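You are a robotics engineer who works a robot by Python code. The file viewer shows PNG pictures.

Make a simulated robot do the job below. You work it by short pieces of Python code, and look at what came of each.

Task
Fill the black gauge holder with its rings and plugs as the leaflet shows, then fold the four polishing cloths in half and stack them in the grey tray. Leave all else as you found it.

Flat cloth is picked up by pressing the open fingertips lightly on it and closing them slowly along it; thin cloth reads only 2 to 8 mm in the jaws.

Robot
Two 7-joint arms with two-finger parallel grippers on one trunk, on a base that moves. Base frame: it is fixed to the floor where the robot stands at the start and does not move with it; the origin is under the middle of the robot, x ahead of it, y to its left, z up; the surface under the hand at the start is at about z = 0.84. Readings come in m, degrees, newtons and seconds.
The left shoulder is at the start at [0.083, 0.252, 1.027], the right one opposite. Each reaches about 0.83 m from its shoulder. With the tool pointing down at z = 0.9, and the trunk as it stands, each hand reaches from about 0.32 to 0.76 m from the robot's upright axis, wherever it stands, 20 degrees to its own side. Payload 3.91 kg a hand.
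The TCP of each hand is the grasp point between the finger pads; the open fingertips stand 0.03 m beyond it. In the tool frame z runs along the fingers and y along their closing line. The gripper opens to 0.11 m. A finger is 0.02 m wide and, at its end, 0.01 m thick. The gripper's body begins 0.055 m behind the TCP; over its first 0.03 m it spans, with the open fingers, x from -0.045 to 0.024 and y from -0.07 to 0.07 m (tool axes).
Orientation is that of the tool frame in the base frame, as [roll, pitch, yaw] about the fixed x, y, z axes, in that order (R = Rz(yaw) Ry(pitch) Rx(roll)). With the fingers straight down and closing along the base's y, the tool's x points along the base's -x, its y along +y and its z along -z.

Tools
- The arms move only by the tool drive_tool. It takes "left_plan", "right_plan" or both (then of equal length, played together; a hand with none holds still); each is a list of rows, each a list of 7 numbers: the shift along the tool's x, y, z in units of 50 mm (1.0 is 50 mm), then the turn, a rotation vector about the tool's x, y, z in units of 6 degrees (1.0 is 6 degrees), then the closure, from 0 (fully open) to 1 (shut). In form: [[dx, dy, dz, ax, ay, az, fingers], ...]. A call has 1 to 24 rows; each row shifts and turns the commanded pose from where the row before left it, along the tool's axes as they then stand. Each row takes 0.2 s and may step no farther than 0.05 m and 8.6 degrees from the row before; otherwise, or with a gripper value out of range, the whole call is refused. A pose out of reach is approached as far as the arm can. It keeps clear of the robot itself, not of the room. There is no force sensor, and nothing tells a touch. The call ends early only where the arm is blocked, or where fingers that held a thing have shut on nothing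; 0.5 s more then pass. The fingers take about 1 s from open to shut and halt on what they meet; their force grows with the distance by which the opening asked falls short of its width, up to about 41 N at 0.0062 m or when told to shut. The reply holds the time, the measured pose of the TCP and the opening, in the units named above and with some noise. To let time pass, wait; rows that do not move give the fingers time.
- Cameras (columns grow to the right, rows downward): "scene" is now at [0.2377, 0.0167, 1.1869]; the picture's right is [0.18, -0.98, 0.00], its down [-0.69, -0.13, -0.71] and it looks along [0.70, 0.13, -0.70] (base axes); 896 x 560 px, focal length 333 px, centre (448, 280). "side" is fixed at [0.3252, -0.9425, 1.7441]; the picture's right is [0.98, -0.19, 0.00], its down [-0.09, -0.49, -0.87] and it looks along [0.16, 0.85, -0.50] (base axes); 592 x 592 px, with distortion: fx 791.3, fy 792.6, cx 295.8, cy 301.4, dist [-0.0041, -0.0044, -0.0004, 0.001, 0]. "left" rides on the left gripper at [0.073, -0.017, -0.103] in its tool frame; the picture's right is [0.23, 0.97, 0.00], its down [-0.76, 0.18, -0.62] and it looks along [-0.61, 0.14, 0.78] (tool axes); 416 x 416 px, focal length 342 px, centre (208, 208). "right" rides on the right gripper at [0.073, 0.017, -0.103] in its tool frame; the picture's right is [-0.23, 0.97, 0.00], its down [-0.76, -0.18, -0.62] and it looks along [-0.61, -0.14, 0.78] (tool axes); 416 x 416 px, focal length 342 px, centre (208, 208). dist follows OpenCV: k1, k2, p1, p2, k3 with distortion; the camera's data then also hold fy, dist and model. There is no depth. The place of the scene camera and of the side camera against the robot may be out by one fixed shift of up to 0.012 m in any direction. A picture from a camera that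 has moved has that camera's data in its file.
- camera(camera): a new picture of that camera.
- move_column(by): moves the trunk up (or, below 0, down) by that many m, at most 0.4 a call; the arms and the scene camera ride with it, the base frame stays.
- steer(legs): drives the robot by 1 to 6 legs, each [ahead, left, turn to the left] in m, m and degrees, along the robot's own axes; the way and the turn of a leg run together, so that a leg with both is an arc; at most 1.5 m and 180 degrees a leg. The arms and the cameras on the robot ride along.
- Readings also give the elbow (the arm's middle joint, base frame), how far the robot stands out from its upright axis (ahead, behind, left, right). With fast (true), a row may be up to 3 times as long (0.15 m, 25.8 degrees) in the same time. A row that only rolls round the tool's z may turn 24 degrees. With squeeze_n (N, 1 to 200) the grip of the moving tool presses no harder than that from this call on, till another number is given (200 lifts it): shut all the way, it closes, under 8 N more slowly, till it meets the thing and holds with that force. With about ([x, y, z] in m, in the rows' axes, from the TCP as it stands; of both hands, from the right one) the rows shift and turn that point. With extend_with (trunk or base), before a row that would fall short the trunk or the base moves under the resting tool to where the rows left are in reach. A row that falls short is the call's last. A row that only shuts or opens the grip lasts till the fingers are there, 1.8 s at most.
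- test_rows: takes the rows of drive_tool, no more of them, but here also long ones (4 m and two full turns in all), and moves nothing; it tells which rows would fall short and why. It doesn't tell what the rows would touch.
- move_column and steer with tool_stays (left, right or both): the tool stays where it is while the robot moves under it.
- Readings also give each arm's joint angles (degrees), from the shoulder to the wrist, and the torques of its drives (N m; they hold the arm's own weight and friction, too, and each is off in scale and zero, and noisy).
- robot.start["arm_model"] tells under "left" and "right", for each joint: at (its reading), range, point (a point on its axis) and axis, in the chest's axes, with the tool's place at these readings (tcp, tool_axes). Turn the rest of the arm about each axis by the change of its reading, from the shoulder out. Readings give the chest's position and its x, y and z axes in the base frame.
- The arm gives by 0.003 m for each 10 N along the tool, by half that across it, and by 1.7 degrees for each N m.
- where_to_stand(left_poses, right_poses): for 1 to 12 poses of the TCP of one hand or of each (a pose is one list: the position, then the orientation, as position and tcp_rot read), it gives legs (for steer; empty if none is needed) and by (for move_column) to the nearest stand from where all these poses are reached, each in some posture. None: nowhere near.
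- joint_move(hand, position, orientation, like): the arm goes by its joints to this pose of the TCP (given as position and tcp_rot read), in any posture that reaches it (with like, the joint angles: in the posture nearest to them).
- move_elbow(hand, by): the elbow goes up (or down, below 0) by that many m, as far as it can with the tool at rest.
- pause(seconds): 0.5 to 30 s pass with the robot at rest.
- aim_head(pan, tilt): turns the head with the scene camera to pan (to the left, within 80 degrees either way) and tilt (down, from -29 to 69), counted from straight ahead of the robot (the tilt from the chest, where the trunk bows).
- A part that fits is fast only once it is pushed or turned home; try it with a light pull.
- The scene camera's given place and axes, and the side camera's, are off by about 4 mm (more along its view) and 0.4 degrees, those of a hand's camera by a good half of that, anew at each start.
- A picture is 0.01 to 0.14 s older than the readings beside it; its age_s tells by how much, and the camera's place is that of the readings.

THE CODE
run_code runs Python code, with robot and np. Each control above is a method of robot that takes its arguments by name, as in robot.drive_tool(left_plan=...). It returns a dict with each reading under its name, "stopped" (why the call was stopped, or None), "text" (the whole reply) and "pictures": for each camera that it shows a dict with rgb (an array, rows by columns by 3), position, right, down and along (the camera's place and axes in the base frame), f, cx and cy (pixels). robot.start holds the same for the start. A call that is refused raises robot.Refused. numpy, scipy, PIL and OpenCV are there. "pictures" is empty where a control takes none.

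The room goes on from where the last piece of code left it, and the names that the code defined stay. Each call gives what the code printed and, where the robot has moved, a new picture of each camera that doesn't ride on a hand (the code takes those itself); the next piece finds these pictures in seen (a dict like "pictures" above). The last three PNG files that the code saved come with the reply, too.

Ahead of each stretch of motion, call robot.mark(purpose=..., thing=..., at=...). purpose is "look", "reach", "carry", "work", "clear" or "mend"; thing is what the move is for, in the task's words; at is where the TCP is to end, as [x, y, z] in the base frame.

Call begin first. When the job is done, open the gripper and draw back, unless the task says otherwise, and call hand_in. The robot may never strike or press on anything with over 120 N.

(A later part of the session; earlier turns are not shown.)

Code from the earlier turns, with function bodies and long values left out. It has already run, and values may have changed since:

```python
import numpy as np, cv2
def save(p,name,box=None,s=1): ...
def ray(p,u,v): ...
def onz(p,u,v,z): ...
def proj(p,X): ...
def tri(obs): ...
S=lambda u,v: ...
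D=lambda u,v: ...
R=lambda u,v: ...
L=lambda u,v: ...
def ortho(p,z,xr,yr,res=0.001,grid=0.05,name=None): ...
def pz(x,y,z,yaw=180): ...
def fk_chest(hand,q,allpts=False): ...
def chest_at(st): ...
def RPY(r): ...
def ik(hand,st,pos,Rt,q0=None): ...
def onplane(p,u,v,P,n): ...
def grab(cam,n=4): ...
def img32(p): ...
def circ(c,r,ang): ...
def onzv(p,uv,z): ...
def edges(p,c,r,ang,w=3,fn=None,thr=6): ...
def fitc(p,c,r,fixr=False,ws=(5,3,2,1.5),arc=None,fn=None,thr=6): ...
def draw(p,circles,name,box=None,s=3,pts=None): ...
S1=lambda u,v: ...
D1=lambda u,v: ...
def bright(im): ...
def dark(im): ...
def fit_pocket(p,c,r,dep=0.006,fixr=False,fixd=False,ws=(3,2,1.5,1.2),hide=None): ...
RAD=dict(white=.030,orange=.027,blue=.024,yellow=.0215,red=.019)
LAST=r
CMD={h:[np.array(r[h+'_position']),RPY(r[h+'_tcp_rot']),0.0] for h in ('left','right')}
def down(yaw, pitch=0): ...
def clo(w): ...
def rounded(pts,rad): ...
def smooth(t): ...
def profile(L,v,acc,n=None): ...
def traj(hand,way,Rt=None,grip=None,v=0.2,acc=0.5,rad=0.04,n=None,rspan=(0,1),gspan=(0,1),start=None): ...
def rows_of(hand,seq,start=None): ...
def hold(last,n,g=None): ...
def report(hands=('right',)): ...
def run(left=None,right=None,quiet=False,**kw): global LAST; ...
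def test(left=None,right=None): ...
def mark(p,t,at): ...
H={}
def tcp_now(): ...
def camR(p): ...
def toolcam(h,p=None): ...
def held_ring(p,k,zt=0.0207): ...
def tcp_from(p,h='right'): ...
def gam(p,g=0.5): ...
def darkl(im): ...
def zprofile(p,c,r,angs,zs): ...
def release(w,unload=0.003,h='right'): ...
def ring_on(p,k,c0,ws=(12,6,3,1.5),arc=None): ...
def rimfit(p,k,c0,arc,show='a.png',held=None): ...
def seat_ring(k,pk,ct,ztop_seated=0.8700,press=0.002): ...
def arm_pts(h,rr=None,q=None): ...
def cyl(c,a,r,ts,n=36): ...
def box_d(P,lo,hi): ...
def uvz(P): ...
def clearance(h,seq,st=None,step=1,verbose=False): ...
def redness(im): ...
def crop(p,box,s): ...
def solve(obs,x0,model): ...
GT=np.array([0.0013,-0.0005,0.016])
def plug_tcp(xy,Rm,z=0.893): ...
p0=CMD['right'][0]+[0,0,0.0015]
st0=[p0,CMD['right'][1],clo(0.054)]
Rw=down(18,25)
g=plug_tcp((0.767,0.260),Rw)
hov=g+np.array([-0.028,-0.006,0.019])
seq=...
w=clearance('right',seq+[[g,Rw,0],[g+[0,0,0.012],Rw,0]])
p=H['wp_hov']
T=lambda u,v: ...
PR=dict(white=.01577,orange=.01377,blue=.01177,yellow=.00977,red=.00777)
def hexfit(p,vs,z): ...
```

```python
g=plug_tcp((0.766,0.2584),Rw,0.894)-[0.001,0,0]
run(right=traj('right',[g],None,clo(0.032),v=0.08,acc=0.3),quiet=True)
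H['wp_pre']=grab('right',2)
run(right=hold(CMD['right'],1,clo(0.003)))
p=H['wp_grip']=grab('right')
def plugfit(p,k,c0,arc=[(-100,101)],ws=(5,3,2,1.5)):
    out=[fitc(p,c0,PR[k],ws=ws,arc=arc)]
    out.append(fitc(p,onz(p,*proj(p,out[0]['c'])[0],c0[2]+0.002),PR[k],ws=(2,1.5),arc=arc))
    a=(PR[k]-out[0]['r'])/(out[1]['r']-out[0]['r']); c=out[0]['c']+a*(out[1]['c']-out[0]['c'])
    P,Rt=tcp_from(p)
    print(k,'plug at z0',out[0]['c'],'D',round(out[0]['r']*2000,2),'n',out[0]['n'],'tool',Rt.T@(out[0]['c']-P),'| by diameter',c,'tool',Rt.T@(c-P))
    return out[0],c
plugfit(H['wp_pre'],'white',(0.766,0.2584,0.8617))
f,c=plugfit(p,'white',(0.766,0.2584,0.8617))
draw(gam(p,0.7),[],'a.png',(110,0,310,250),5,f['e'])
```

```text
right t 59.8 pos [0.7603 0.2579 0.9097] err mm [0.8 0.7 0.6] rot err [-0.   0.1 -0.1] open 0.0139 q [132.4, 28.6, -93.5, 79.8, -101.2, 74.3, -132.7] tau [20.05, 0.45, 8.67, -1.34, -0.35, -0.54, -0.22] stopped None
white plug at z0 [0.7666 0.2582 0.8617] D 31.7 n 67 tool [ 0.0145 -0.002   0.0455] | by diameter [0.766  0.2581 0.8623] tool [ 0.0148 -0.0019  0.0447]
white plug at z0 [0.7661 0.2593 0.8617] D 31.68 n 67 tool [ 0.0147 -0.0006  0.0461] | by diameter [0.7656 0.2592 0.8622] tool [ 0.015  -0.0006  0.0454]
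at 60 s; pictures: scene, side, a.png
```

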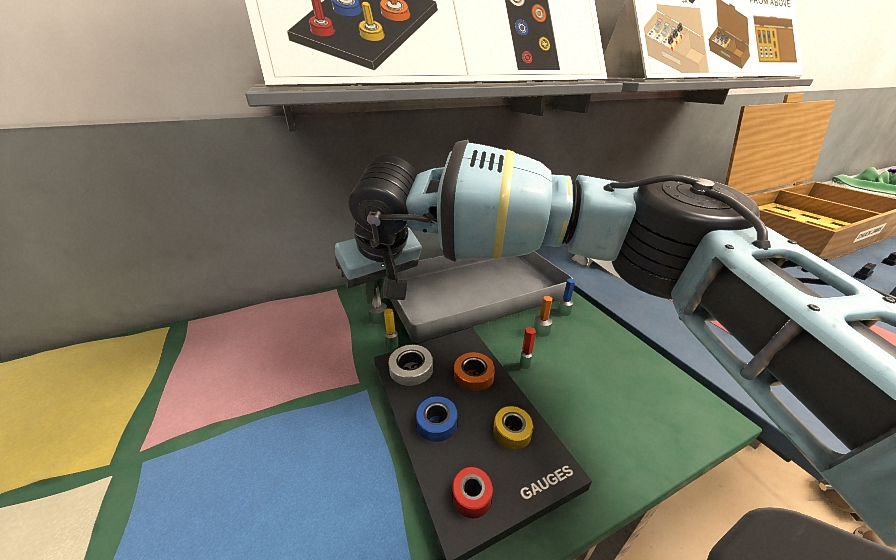

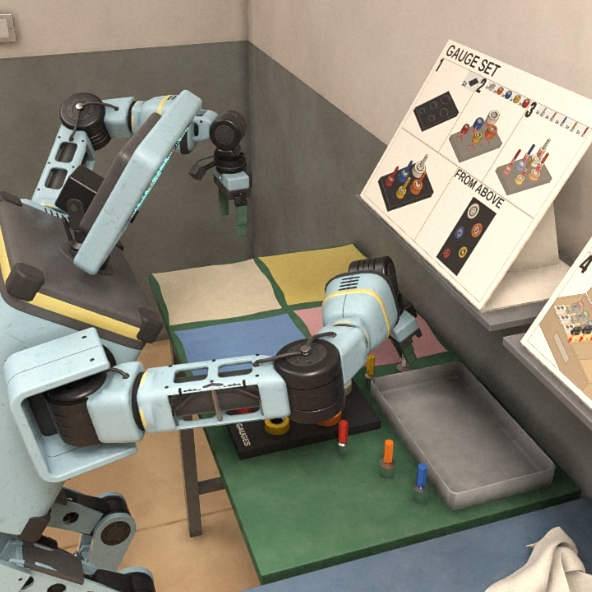

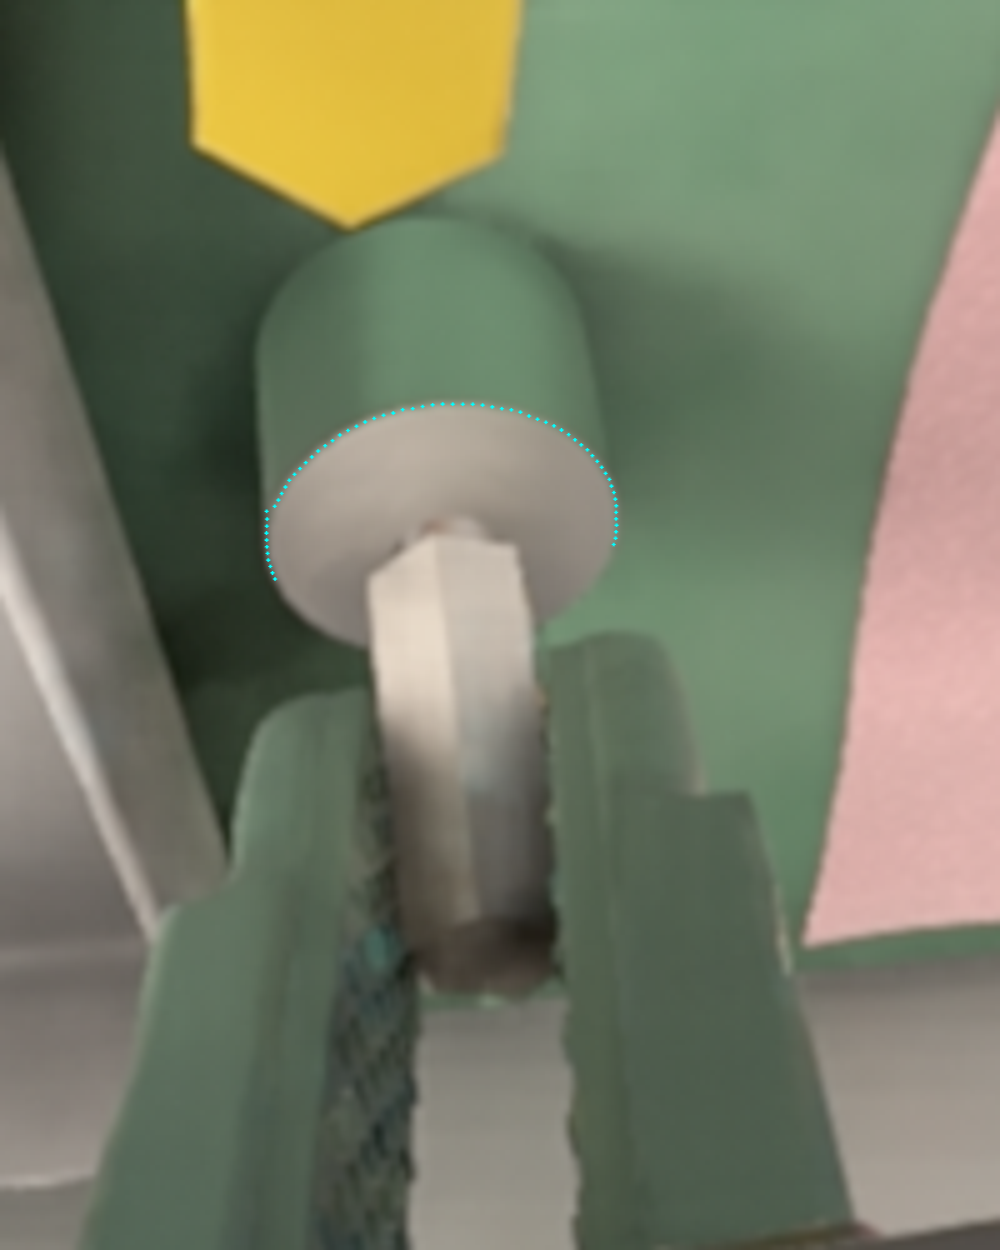

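```python
pt=np.array([0.0148,-0.0006,0.0458])   # cone-base centre in the tool frame
def tcp_for(xyz,Rm,pt): return np.array(xyz)-Rm@pt
way=[tcp_for(q,Rw,pt) for q in [(0.766,0.261,0.875),(0.742,0.297,0.885),(0.675,0.297,0.912),(0.6205,0.229,0.9105)]]
seq=traj('right',way,v=0.15,acc=0.4,rad=[0.008,0.03,0.03])
w=clearance('right',seq); assert w['shelf'][0]>0.015
mark('carry','white plug',tcp_for((0.621,0.229,0.872),Rw,pt))
run(right=seq)
p=H['wp_c1']=grab('right'); P,Rt=tcp_from(p)
f,c=plugfit(p,'white',P+Rt@pt)
draw(gam(p,0.7),[((0.621,0.229,0.870),0.03),((0.621,0.229,0.871),0.0195)],'a.png',(90,0,330,200),5,f['e'])
```

```text
right {'shelf': (0.0223, 1), 'wall': (0.1138, 0), 'table': (0.1182, 0), 'ikerr': (-0.0, 8)} q end [ 140.   42.  -91.  116.  -98.   85. -111.]
right t 62.1 pos [0.6151 0.2292 0.9591] err mm [0.4 1.5 0.8] rot err [-0.  -0.  -0.1] open 0.0139 q [142.1, 41.4, -92.4, 114.8, -97.1, 83.5, -111.6] tau [16.8, -0.64, 8.43, -2.49, -0.49, -0.2, -0.25] stopped None
white plug at z0 [0.6208 0.2305 0.9115] D 31.59 n 65 tool [ 0.0148 -0.0005  0.0458] | by diameter [0.6206 0.2305 0.9117] tool [ 0.0149 -0.0005  0.0455]
at 62 s; pictures: scene, side, a.png
```

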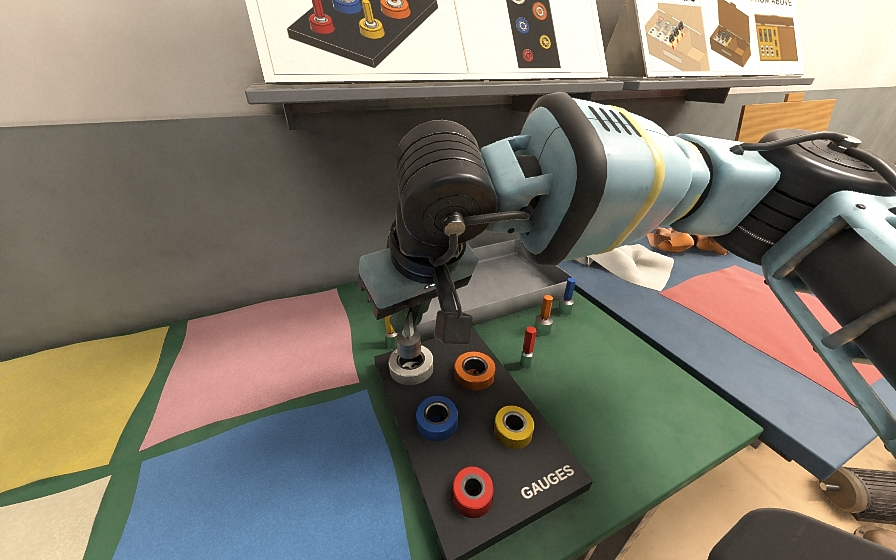

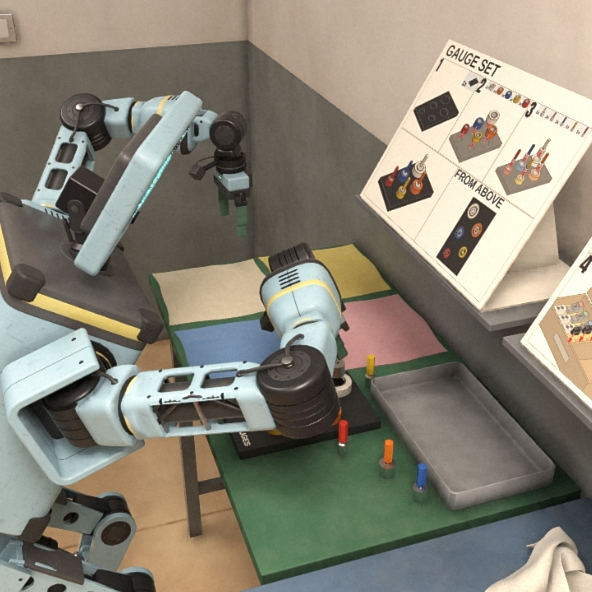

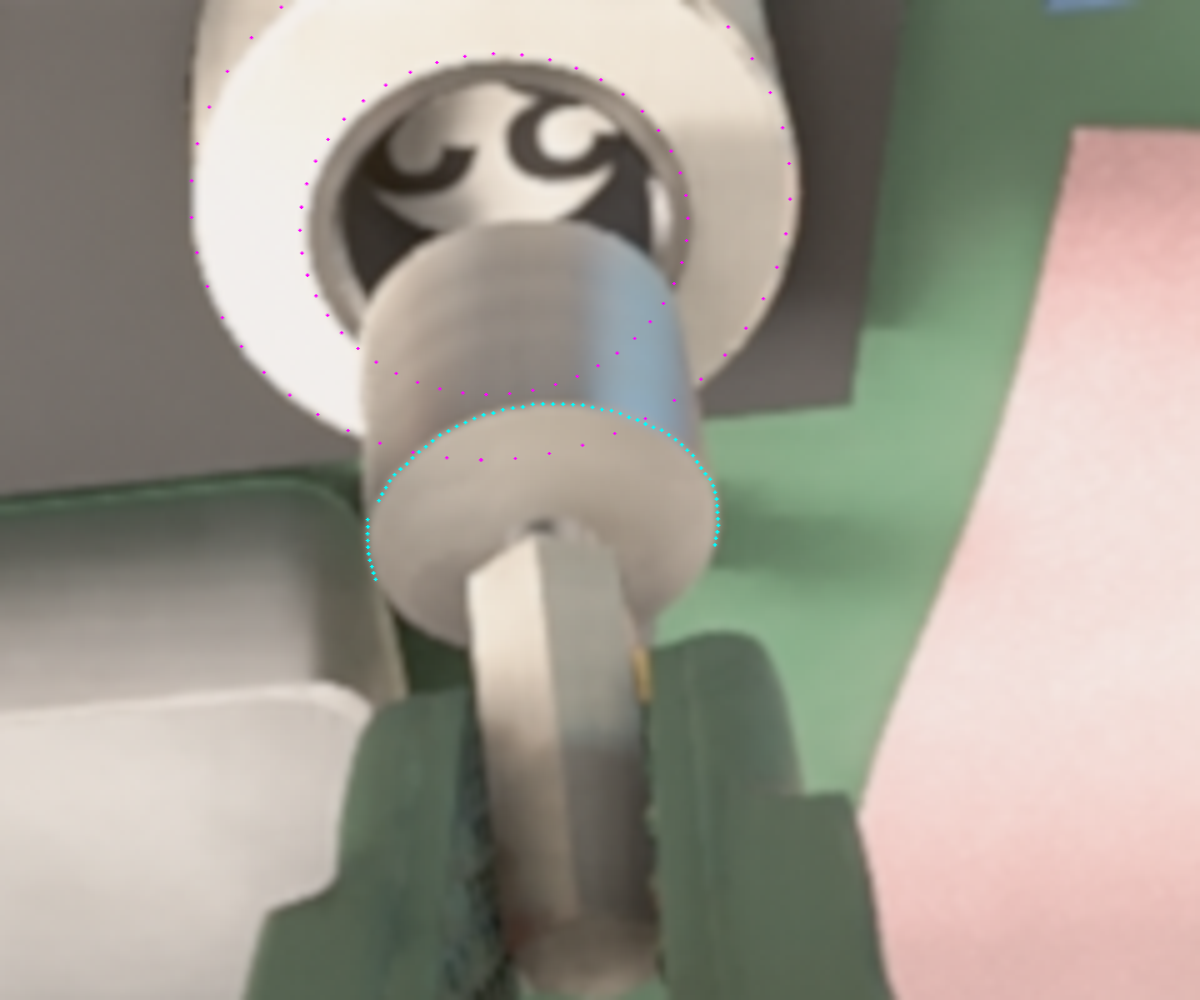

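```python
BR={}
for k,nm,r0 in (('white','w_grip',.0193),('orange','o_grip',.0175),('blue','b_grip',.0156),('yellow','y_grip',.0136),('red','r_grip',.0117)):
    q=H[nm]; c,ct,_=held_ring(q,k); res=[]
    for dz in (0,0.0007):
        b=fitc(q,c+[0,0,dz],r0,ws=(2.5,2,1.5)); res.append(((b['c']-c).round(5)*1000,round(b['r']*2000,2),b['n']))
    BR[k]=b['r']; print(k,res)
def borefit(p,k,c0,arc,arc2=None):
    for z in (c0[2]-0.001,c0[2],c0[2]+0.001):
        b=fitc(p,(c0[0],c0[1],z),BR[k],ws=(4,3,2,1.5),arc=arc)
        s='bush %s D %.2f (%.2f) n %d/%d'%(b['c'],b['r']*2000,BR[k]*2000,b['n'],b['N'])
        if arc2:
            o=fitc(p,(b['c'][0],b['c'][1],z-0.0007),RAD[k],ws=(3,2,1.5),arc=arc2); s+=' | outer %s D %.2f n %d/%d'%(o['c'],o['r']*2000,o['n'],o['N'])
        print(s)
        if z==c0[2]: keep=(b,o if arc2 else b)
    return keep
b,o=borefit(p,'white',(0.6212,0.2297,0.871),[(-110,111)],[(-135,-50),(50,136)])
draw(gam(p,0.7),[],'a.png',(90,0,330,200),5,np.r_[b['e'],o['e']])
```

```text
white [(array([0.71, 0.02, 0.  ]), np.float64(39.0), 88), (array([0.29, 0.07, 0.7 ]), np.float64(38.78), 88)]
orange [(array([ 0.87, -0.03,  0.  ]), np.float64(35.26), 90), (array([0.45, 0.01, 0.7 ]), np.float64(35.05), 90)]
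blue [(array([ 0.91, -0.11,  0.  ]), np.float64(31.47), 90), (array([ 0.48, -0.06,  0.7 ]), np.float64(31.29), 90)]
yellow [(array([ 0.65, -0.33,  0.  ]), np.float64(27.0), 89), (array([ 0.3 , -0.09,  0.7 ]), np.float64(26.84), 89)]
red [(array([0.95, 0.02, 0.  ]), np.float64(23.65), 90), (array([0.53, 0.06, 0.7 ]), np.float64(23.51), 90)]
bush [0.6222 0.2298 0.87  ] D 39.03 (38.78) n 74/74 | outer [0.6218 0.2296 0.8693] D 60.97 n 56/56
bush [0.6214 0.2296 0.871 ] D 38.77 (38.78) n 74/74 | outer [0.621  0.2294 0.8703] D 60.57 n 56/56
bush [0.6206 0.2295 0.872 ] D 38.51 (38.78) n 74/74 | outer [0.6203 0.2293 0.8713] D 60.16 n 56/56
at 62 s; pictures: a.png
```

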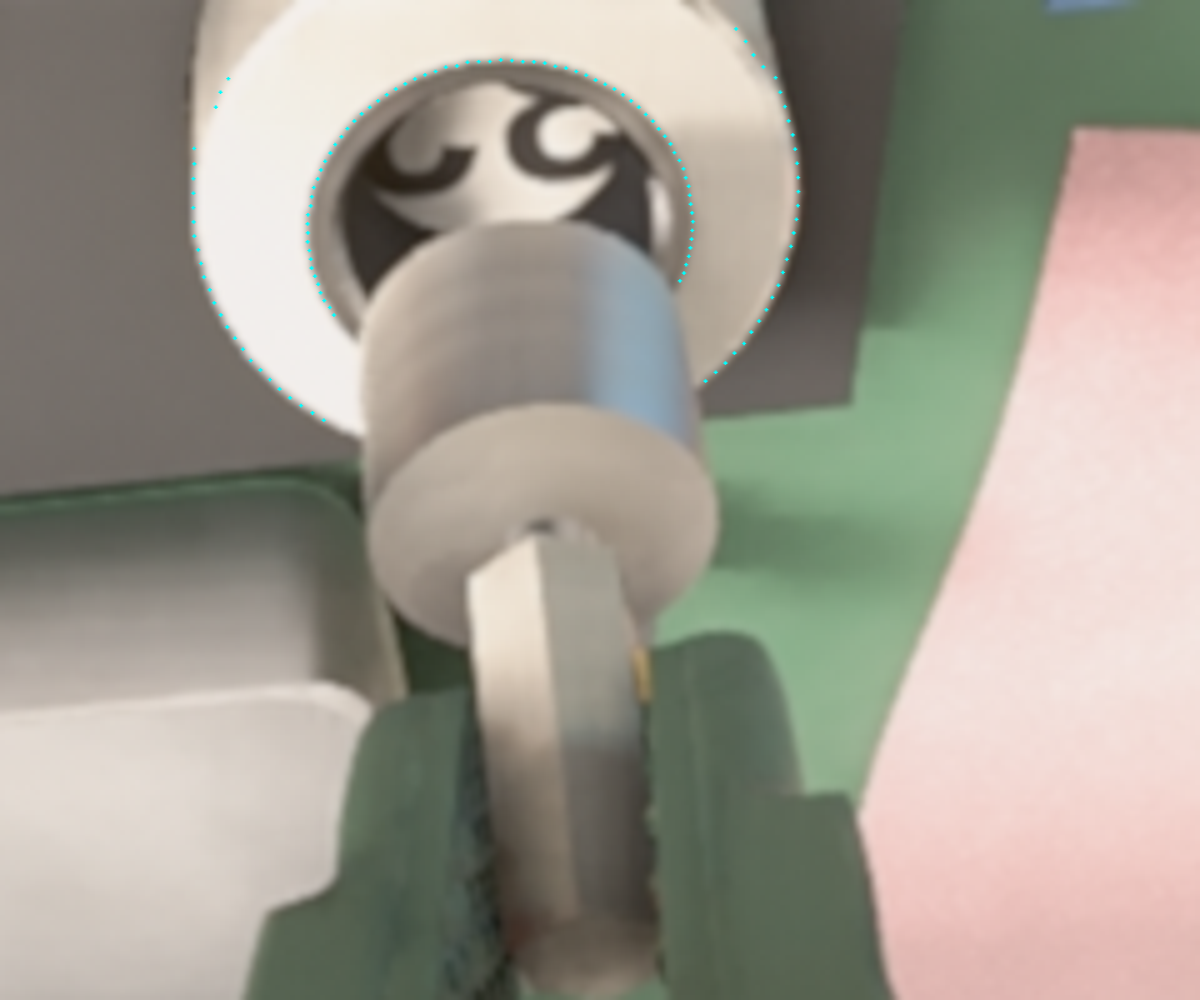

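```python
def held_pt(pt):
    P,Rt=tcp_from(robot.camera(camera='right')['pictures']['right']); return P+Rt@pt
def seat_plug(k,pk,pt,ztop=0.8716):
    c=held_pt(pt); d=np.array([pk[0]-c[0],pk[1]-c[1],ztop+0.025-c[2]])
    run(right=traj('right',[CMD['right'][0]+d],v=0.06,acc=0.3),quiet=True)
    c=held_pt(pt); d=np.array([pk[0]-c[0],pk[1]-c[1],0])*0.6; print('mouth',c,'trim mm',(d*1000).round(2))
    q=CMD['right'][0]+d; e0=c[2]
    run(right=traj('right',[q+[0,0,-0.001],q+[0,0,ztop+0.016-c[2]]],v=0.02,acc=0.1,rad=0.001))
    c=held_pt(pt); print('entered',c,'lag mm',round((c[2]-ztop-0.016)*1000,1))
    if c[2]-ztop-0.016<0.0015:
        run(right=traj('right',[CMD['right'][0]+[0,0,-0.016]],v=0.03,acc=0.15))
        c=held_pt(pt); print('down',c,'cone base over ring top mm',round((c[2]-ztop)*1000,1))
    p=H[k+'p_in']=grab('right'); plugfit(p,k,c,ws=(3,2,1.5))
    draw(gam(p,0.7),[],'a.png',(90,0,330,200),4)
seat_plug('white',(0.621,0.2295),np.array([0.01485,-0.0005,0.0457]))
```

```text
mouth [0.6215 0.229  0.8958] trim mm [-0.32  0.32  0.  ]
right t 63.9 pos [0.6154 0.228  0.9354] err mm [0.8 1.  0.3] rot err [-0.   0.1 -0.1] open 0.0139 q [139.7, 41.9, -93.5, 116.0, -100.0, 81.9, -110.5] tau [15.56, -0.66, 8.48, -2.53, -0.7, -0.32, -0.16] stopped None
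entered [0.621  0.2294 0.888 ] lag mm 0.4
right t 65.0 pos [0.6152 0.228  0.9215] err mm [0.6 1.  2.4] rot err [ 0.1 -0.2 -0.2] open 0.0139 q [138.2, 42.1, -94.3, 116.7, -102.1, 80.8, -109.7] tau [13.34, -1.59, 7.04, -1.25, -0.28, -0.34, -0.09] stopped None
down [0.621  0.2296 0.8742] cone base over ring top mm 2.6
white plug at z0 [0.6208 0.2296 0.8742] D 31.42 n 67 tool [ 0.015  -0.0004  0.0456] | by diameter [0.6212 0.2297 0.8738] tool [ 0.0148 -0.0005  0.0462]
at 65 s; pictures: scene, side, a.png
```

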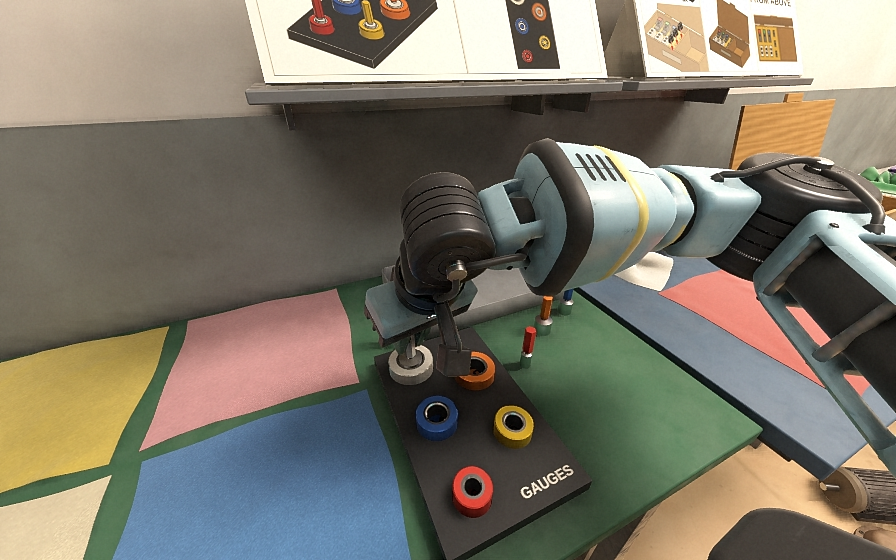

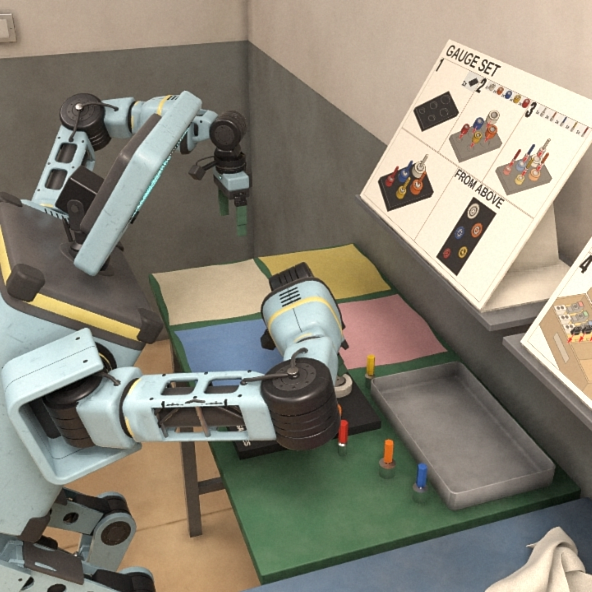

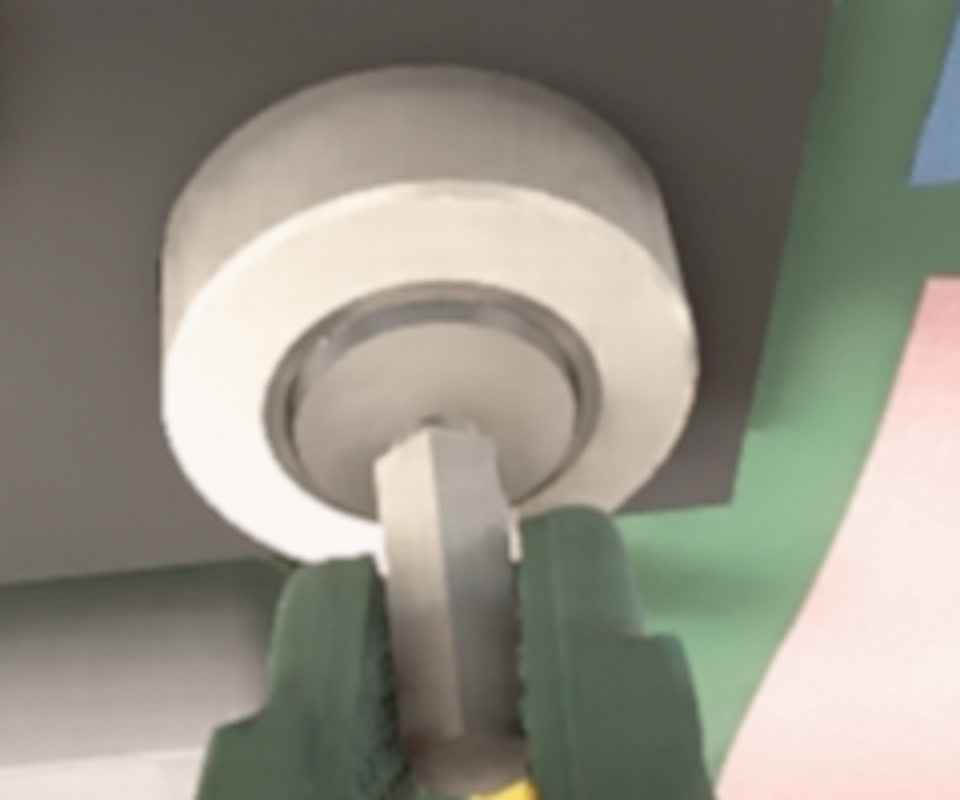

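```python
def go_plug(k,xy,head,pitch,via,prev,open_=0.036):
    Rm=down(head,pitch); g=plug_tcp(xy,Rm); hd=np.array([np.cos(np.radians(head)),np.sin(np.radians(head)),0])
    hov=g-hd*0.022+[0,0,0.027]
    p0=CMD['right'][0]+[0,0,0.0018]; st0=[p0,CMD['right'][1],clo(open_)]
    up=p0-CMD['right'][1][:,2]*0.015+[0,0,0.032]
    seq=traj('right',[up]+via+[hov],Rm,clo(open_),rad=0.03,rspan=(0.2,0.85),start=st0)
    w=clearance('right',seq+[[g,Rm,0],[g+[0,0,0.015],Rm,0]]); assert w['shelf'][0]>0.015
    mark('clear',prev,up); run(right=release(open_,0.0018),quiet=True)
    mark('reach',k+' plug',g); run(right=seq)
    p=H[k+'p_hov']=grab('right')
    f,c=plugfit(p,k,(xy[0],xy[1],0.861),arc=[(-110,111)],ws=(8,5,3,1.5))
    draw(gam(p,0.7),[],'a.png',(60,0,360,260),4,f['e'])
    return Rm,f['c'],c
Ro,c0,c=go_plug('orange',(0.6517,0.006),14.3,20,[np.array([0.61,0.04,0.965])],'white plug')
```

```text
right {'shelf': (0.1099, 10), 'wall': (0.2579, 9), 'table': (0.1138, 9), 'ikerr': (-0.0, 10)} q end [ 139.   73.  -94.  114.  -94.   82. -141.]
right t 68.0 pos [0.6268 0.0006 0.9358] err mm [0.7 0.6 0.3] rot err [0.1 0.  0. ] open 0.036 q [140.5, 75.5, -92.7, 117.2, -93.0, 84.3, -140.2] tau [10.54, -4.5, 7.7, -2.04, -0.35, -0.3, -0.09] stopped None
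orange plug at z0 [0.6524 0.0058 0.861 ] D 27.35 n 73 tool [ 0.0013 -0.0015  0.0793] | by diameter [0.6533 0.0059 0.86  ] tool [ 0.0008 -0.0016  0.0806]
at 68 s; pictures: scene, side, a.png
```

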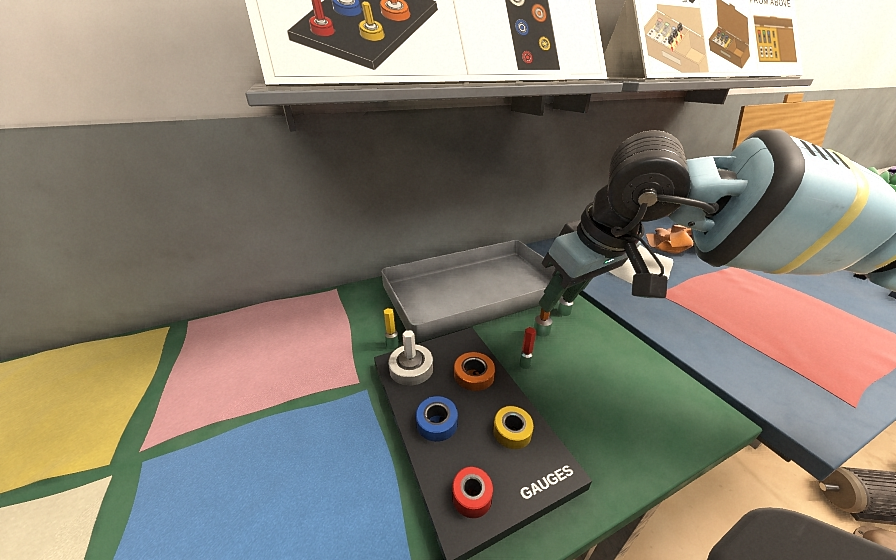

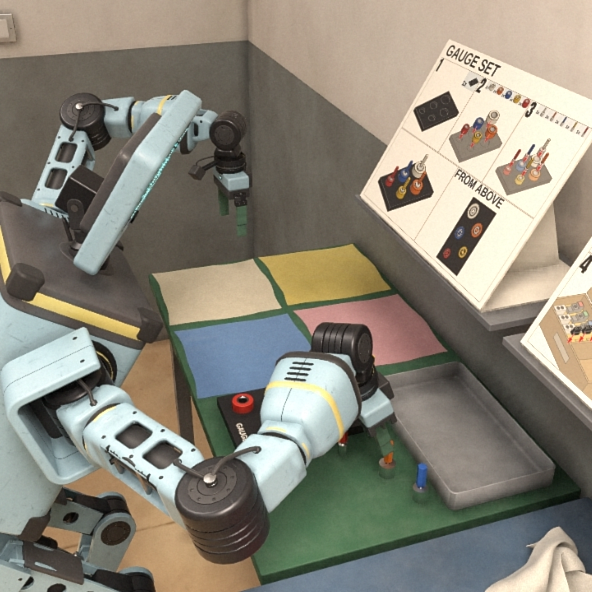

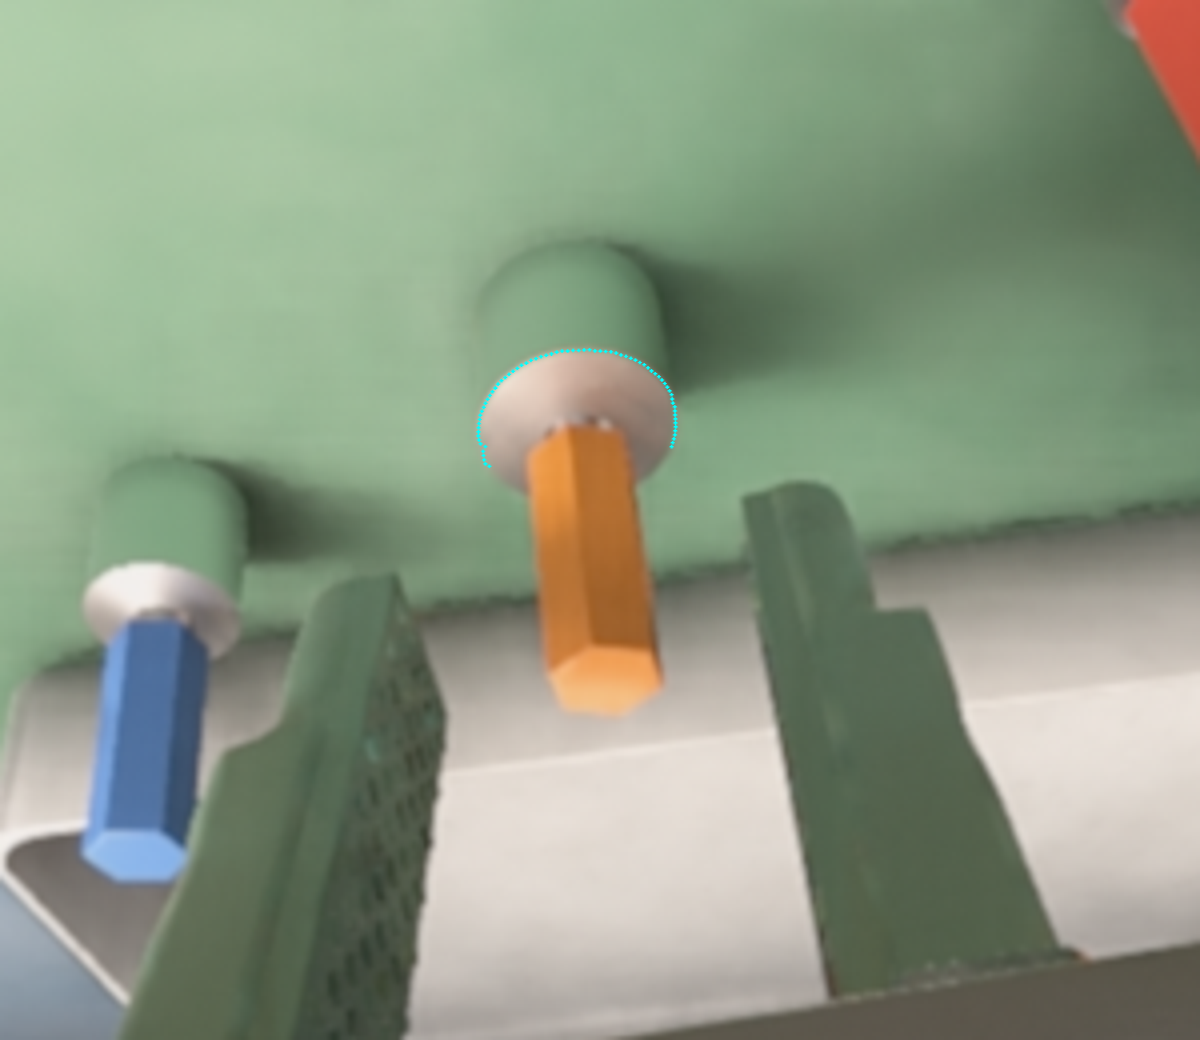

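```python
def take_plug(k,xy,Rm,zc=0.8605):
    e=np.array(LAST['right_position'])-CMD['right'][0]
    g=plug_tcp(xy,Rm)-[e[0],e[1],0]
    run(right=traj('right',[g],None,clo(0.032),v=0.08,acc=0.3),quiet=True)
    run(right=hold(CMD['right'],1,clo(0.003)))
    assert 0.011<LAST['right_opening']<0.017
    p=H[k+'p_grip']=grab('right'); f,c=plugfit(p,k,(xy[0],xy[1],zc)); P,Rt=tcp_from(p)
    return Rt.T@((c+f['c'])/2-P)
def carry_plug(k,pts,Rm,pt,rad=0.03,Rend=None,rspan=(0,1)):
    Re=Rm if Rend is None else Rend
    way=[tcp_for(q,Re,pt) for q in pts]
    seq=traj('right',way,Re,v=0.18,acc=0.45,rad=rad,rspan=rspan)
    w=clearance('right',seq); assert w['shelf'][0]>0.015
    mark('carry',k+' plug',tcp_for((pts[-1][0],pts[-1][1],0.874),Re,pt))
    run(right=seq)
    p=H[k+'p_c1']=grab('right'); P,Rt=tcp_from(p)
    f,c=plugfit(p,k,P+Rt@pt)
    b,o=borefit(p,k,(pts[-1][0],pts[-1][1],0.8715),[(-105,106)],[(-130,-50),(50,131)])
    draw(gam(p,0.7),[],'a.png',(90,0,330,200),5,np.r_[b['e'],o['e'],f['e']])
pt=take_plug('orange',(0.653,0.0058),Ro); print(pt)
carry_plug('orange',[(0.653,0.0058,0.90),(0.638,0.095,0.922),(0.584,0.1498,0.9115)],Ro,pt)
```

```text
right t 69.7 pos [0.6492 0.0056 0.9086] err mm [1.1 1.  0.1] rot err [ 0.1  0.  -0.1] open 0.0139 q [136.7, 73.0, -94.0, 113.7, -95.9, 80.1, -140.9] tau [12.6, -2.89, 8.35, -1.6, -0.33, -0.32, -0.12] stopped None
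orange plug at z0 [0.6531 0.0063 0.8605] D 27.63 n 67 tool [ 0.0126 -0.0006  0.0466] | by diameter [0.6528 0.0062 0.8609] tool [ 0.0128 -0.0006  0.0461]
[ 0.0127 -0.0006  0.0464]
right {'shelf': (0.0984, 3), 'wall': (0.2567, 1), 'table': (0.1218, 0), 'ikerr': (-0.0, 7)} q end [ 143.   55.  -90.  125.  -91.   88. -112.]
right t 71.8 pos [0.581  0.15   0.9602] err mm [0.9 0.6 0.8] rot err [ 0.1  0.  -0.1] open 0.0139 q [143.9, 54.4, -91.6, 123.7, -90.8, 87.8, -112.8] tau [13.17, -2.45, 8.6, -2.78, -0.42, -0.35, -0.26] stopped None
orange plug at z0 [0.5849 0.1507 0.9122] D 27.87 n 65 tool [ 0.0126 -0.0006  0.0464] | by diameter [0.5836 0.1506 0.9137] tool [ 0.0133 -0.0004  0.0447]
bush [0.5841 0.1507 0.8705] D 34.87 (35.05) n 71/71 | outer [0.5838 0.1506 0.8698] D 54.37 n 52/52
bush [0.5835 0.1506 0.8715] D 34.67 (35.05) n 71/71 | outer [0.5831 0.1505 0.8708] D 54.02 n 52/52
bush [0.5828 0.1506 0.8725] D 34.44 (35.05) n 71/71 | outer [0.5824 0.1505 0.8718] D 53.69 n 52/52
at 72 s; pictures: scene, side, a.png
```

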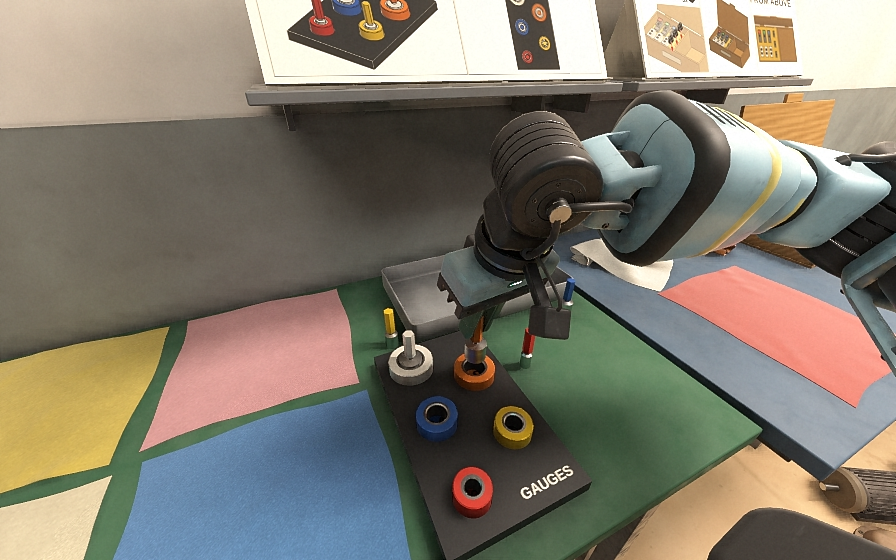

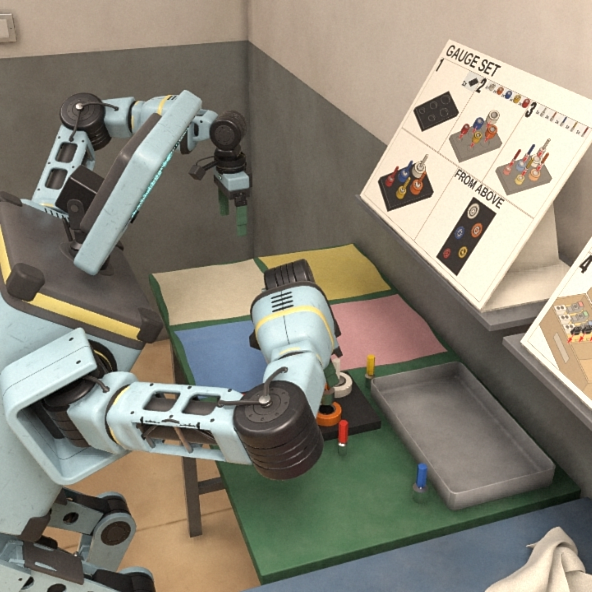

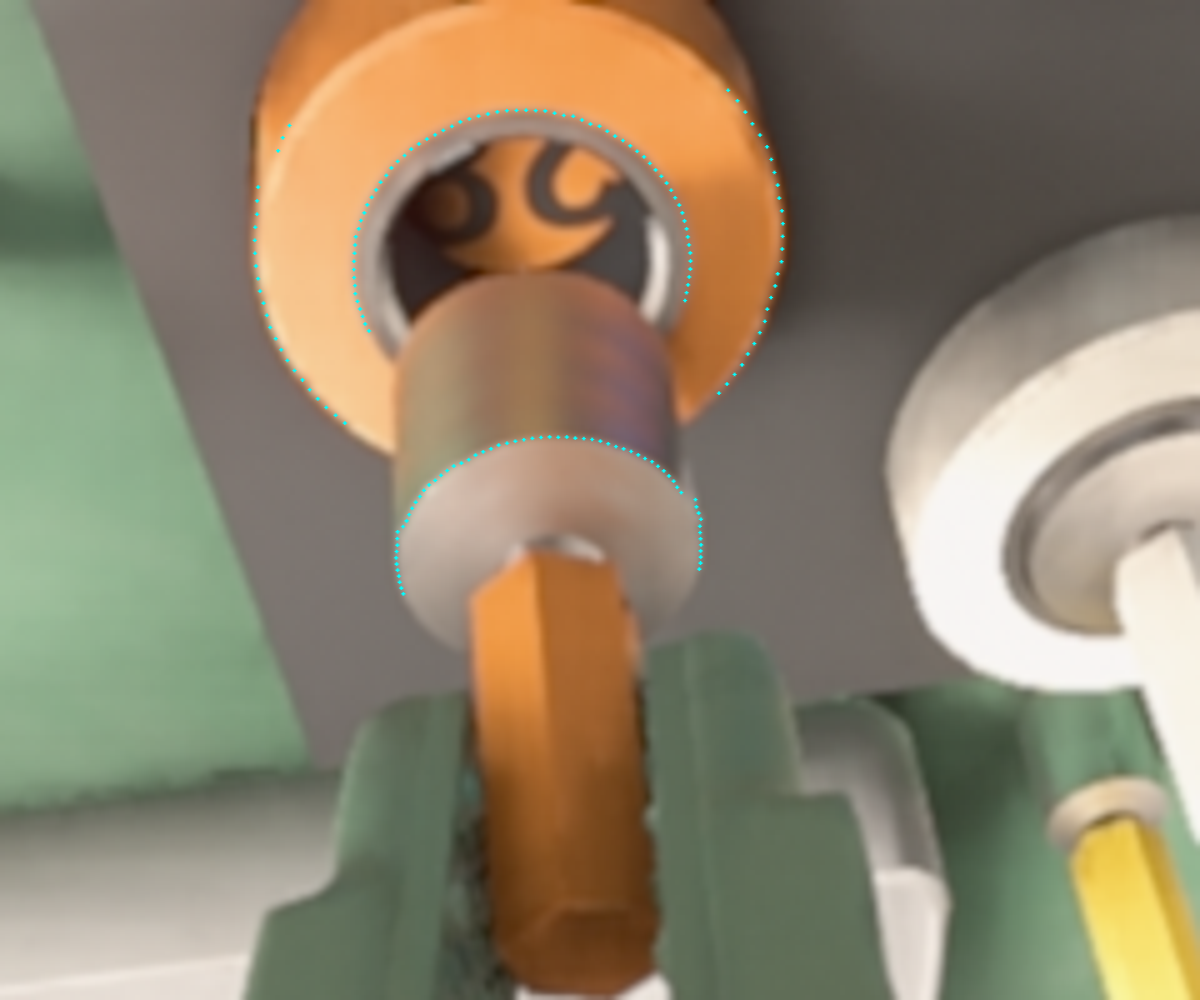

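```python
seat_plug('orange',(0.5836,0.1506),pt,ztop=0.8710)
```

```text
mouth [0.584  0.1513 0.8955] trim mm [-0.25 -0.41  0.  ]
right t 74.0 pos [0.5799 0.15   0.9349] err mm [1.2 1.1 0.3] rot err [ 0.1  0.1 -0.1] open 0.0139 q [141.1, 55.0, -92.8, 125.4, -94.2, 85.8, -111.6] tau [13.61, -2.05, 7.57, -1.95, -0.61, -0.32, -0.14] stopped None
entered [0.5837 0.1506 0.8869] lag mm -0.1
right t 75.0 pos [0.5797 0.1497 0.9205] err mm [1.  0.8 1.9] rot err [ 0.1 -0.1  0. ] open 0.0139 q [139.4, 55.3, -93.5, 126.2, -96.5, 84.7, -111.0] tau [12.14, -2.21, 6.87, -1.59, -0.17, -0.29, -0.18] stopped None
down [0.5836 0.1504 0.873 ] cone base over ring top mm 2.0
orange plug at z0 [0.5838 0.1504 0.873 ] D 27.8 n 61 tool [ 0.0126 -0.0006  0.0464] | by diameter [0.5828 0.1503 0.8741] tool [ 0.0132 -0.0004  0.045 ]
at 75 s; pictures: scene, side, a.png
```

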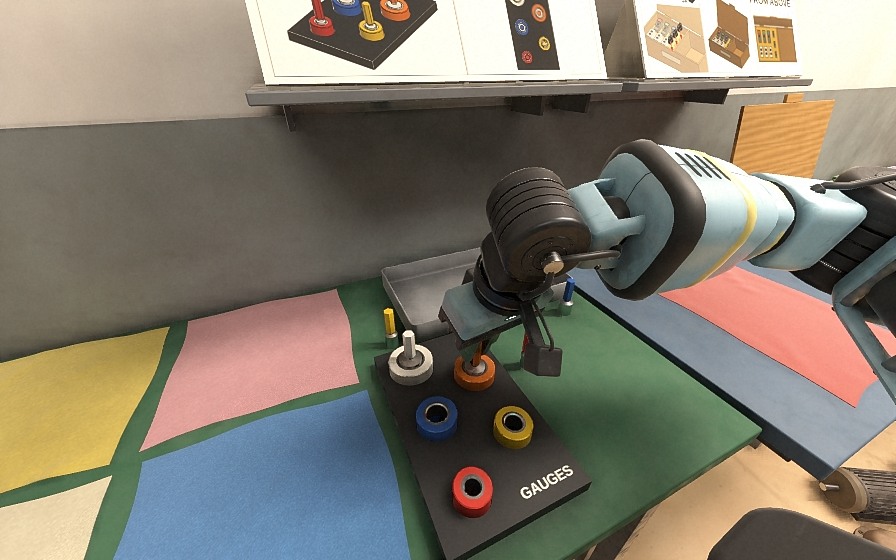

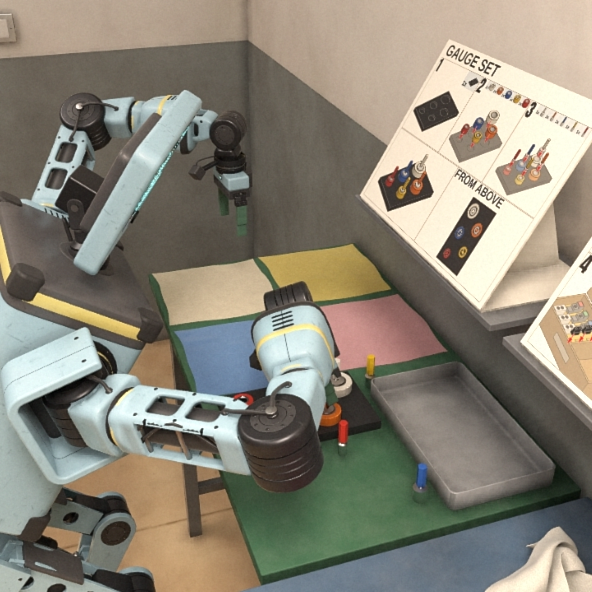

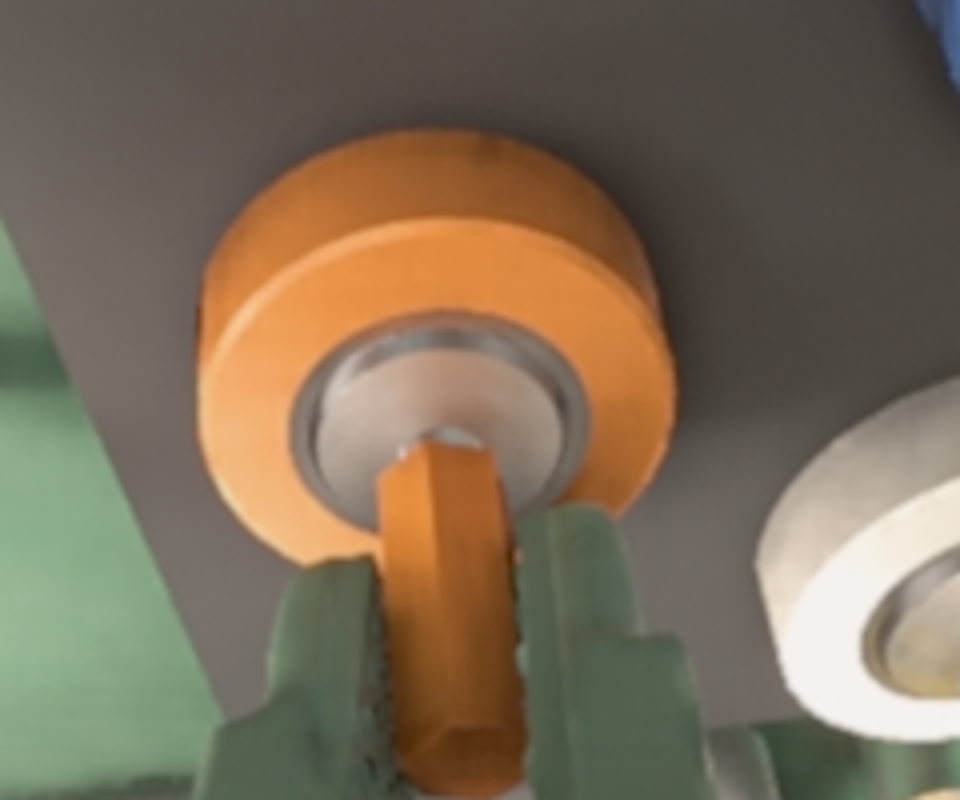

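```python
Rb,c0,c=go_plug('blue',(0.6872,-0.0586),21,20,[np.array([0.635,-0.02,0.962])],'orange plug')
```

```text
right {'shelf': (0.0852, 10), 'wall': (0.2236, 10), 'table': (0.1138, 9), 'ikerr': (-0.0, 10)} q end [ 138.   76.  -93.  102.  -91.   80. -163.]
right t 77.9 pos [ 0.6633 -0.0675  0.936 ] err mm [0.8 0.  0.5] rot err [-0.  -0.2 -0. ] open 0.036 q [136.8, 78.9, -89.4, 104.9, -90.4, 82.6, -162.7] tau [11.07, -3.15, 8.08, -1.42, -0.22, -0.49, -0.17] stopped None
blue plug at z0 [ 0.6868 -0.0589  0.861 ] D 23.55 n 74 tool [ 0.0027 -0.0004  0.0791] | by diameter [ 0.6867 -0.0589  0.8611] tool [ 0.0027 -0.0004  0.079 ]
at 78 s; pictures: scene, side, a.png
```

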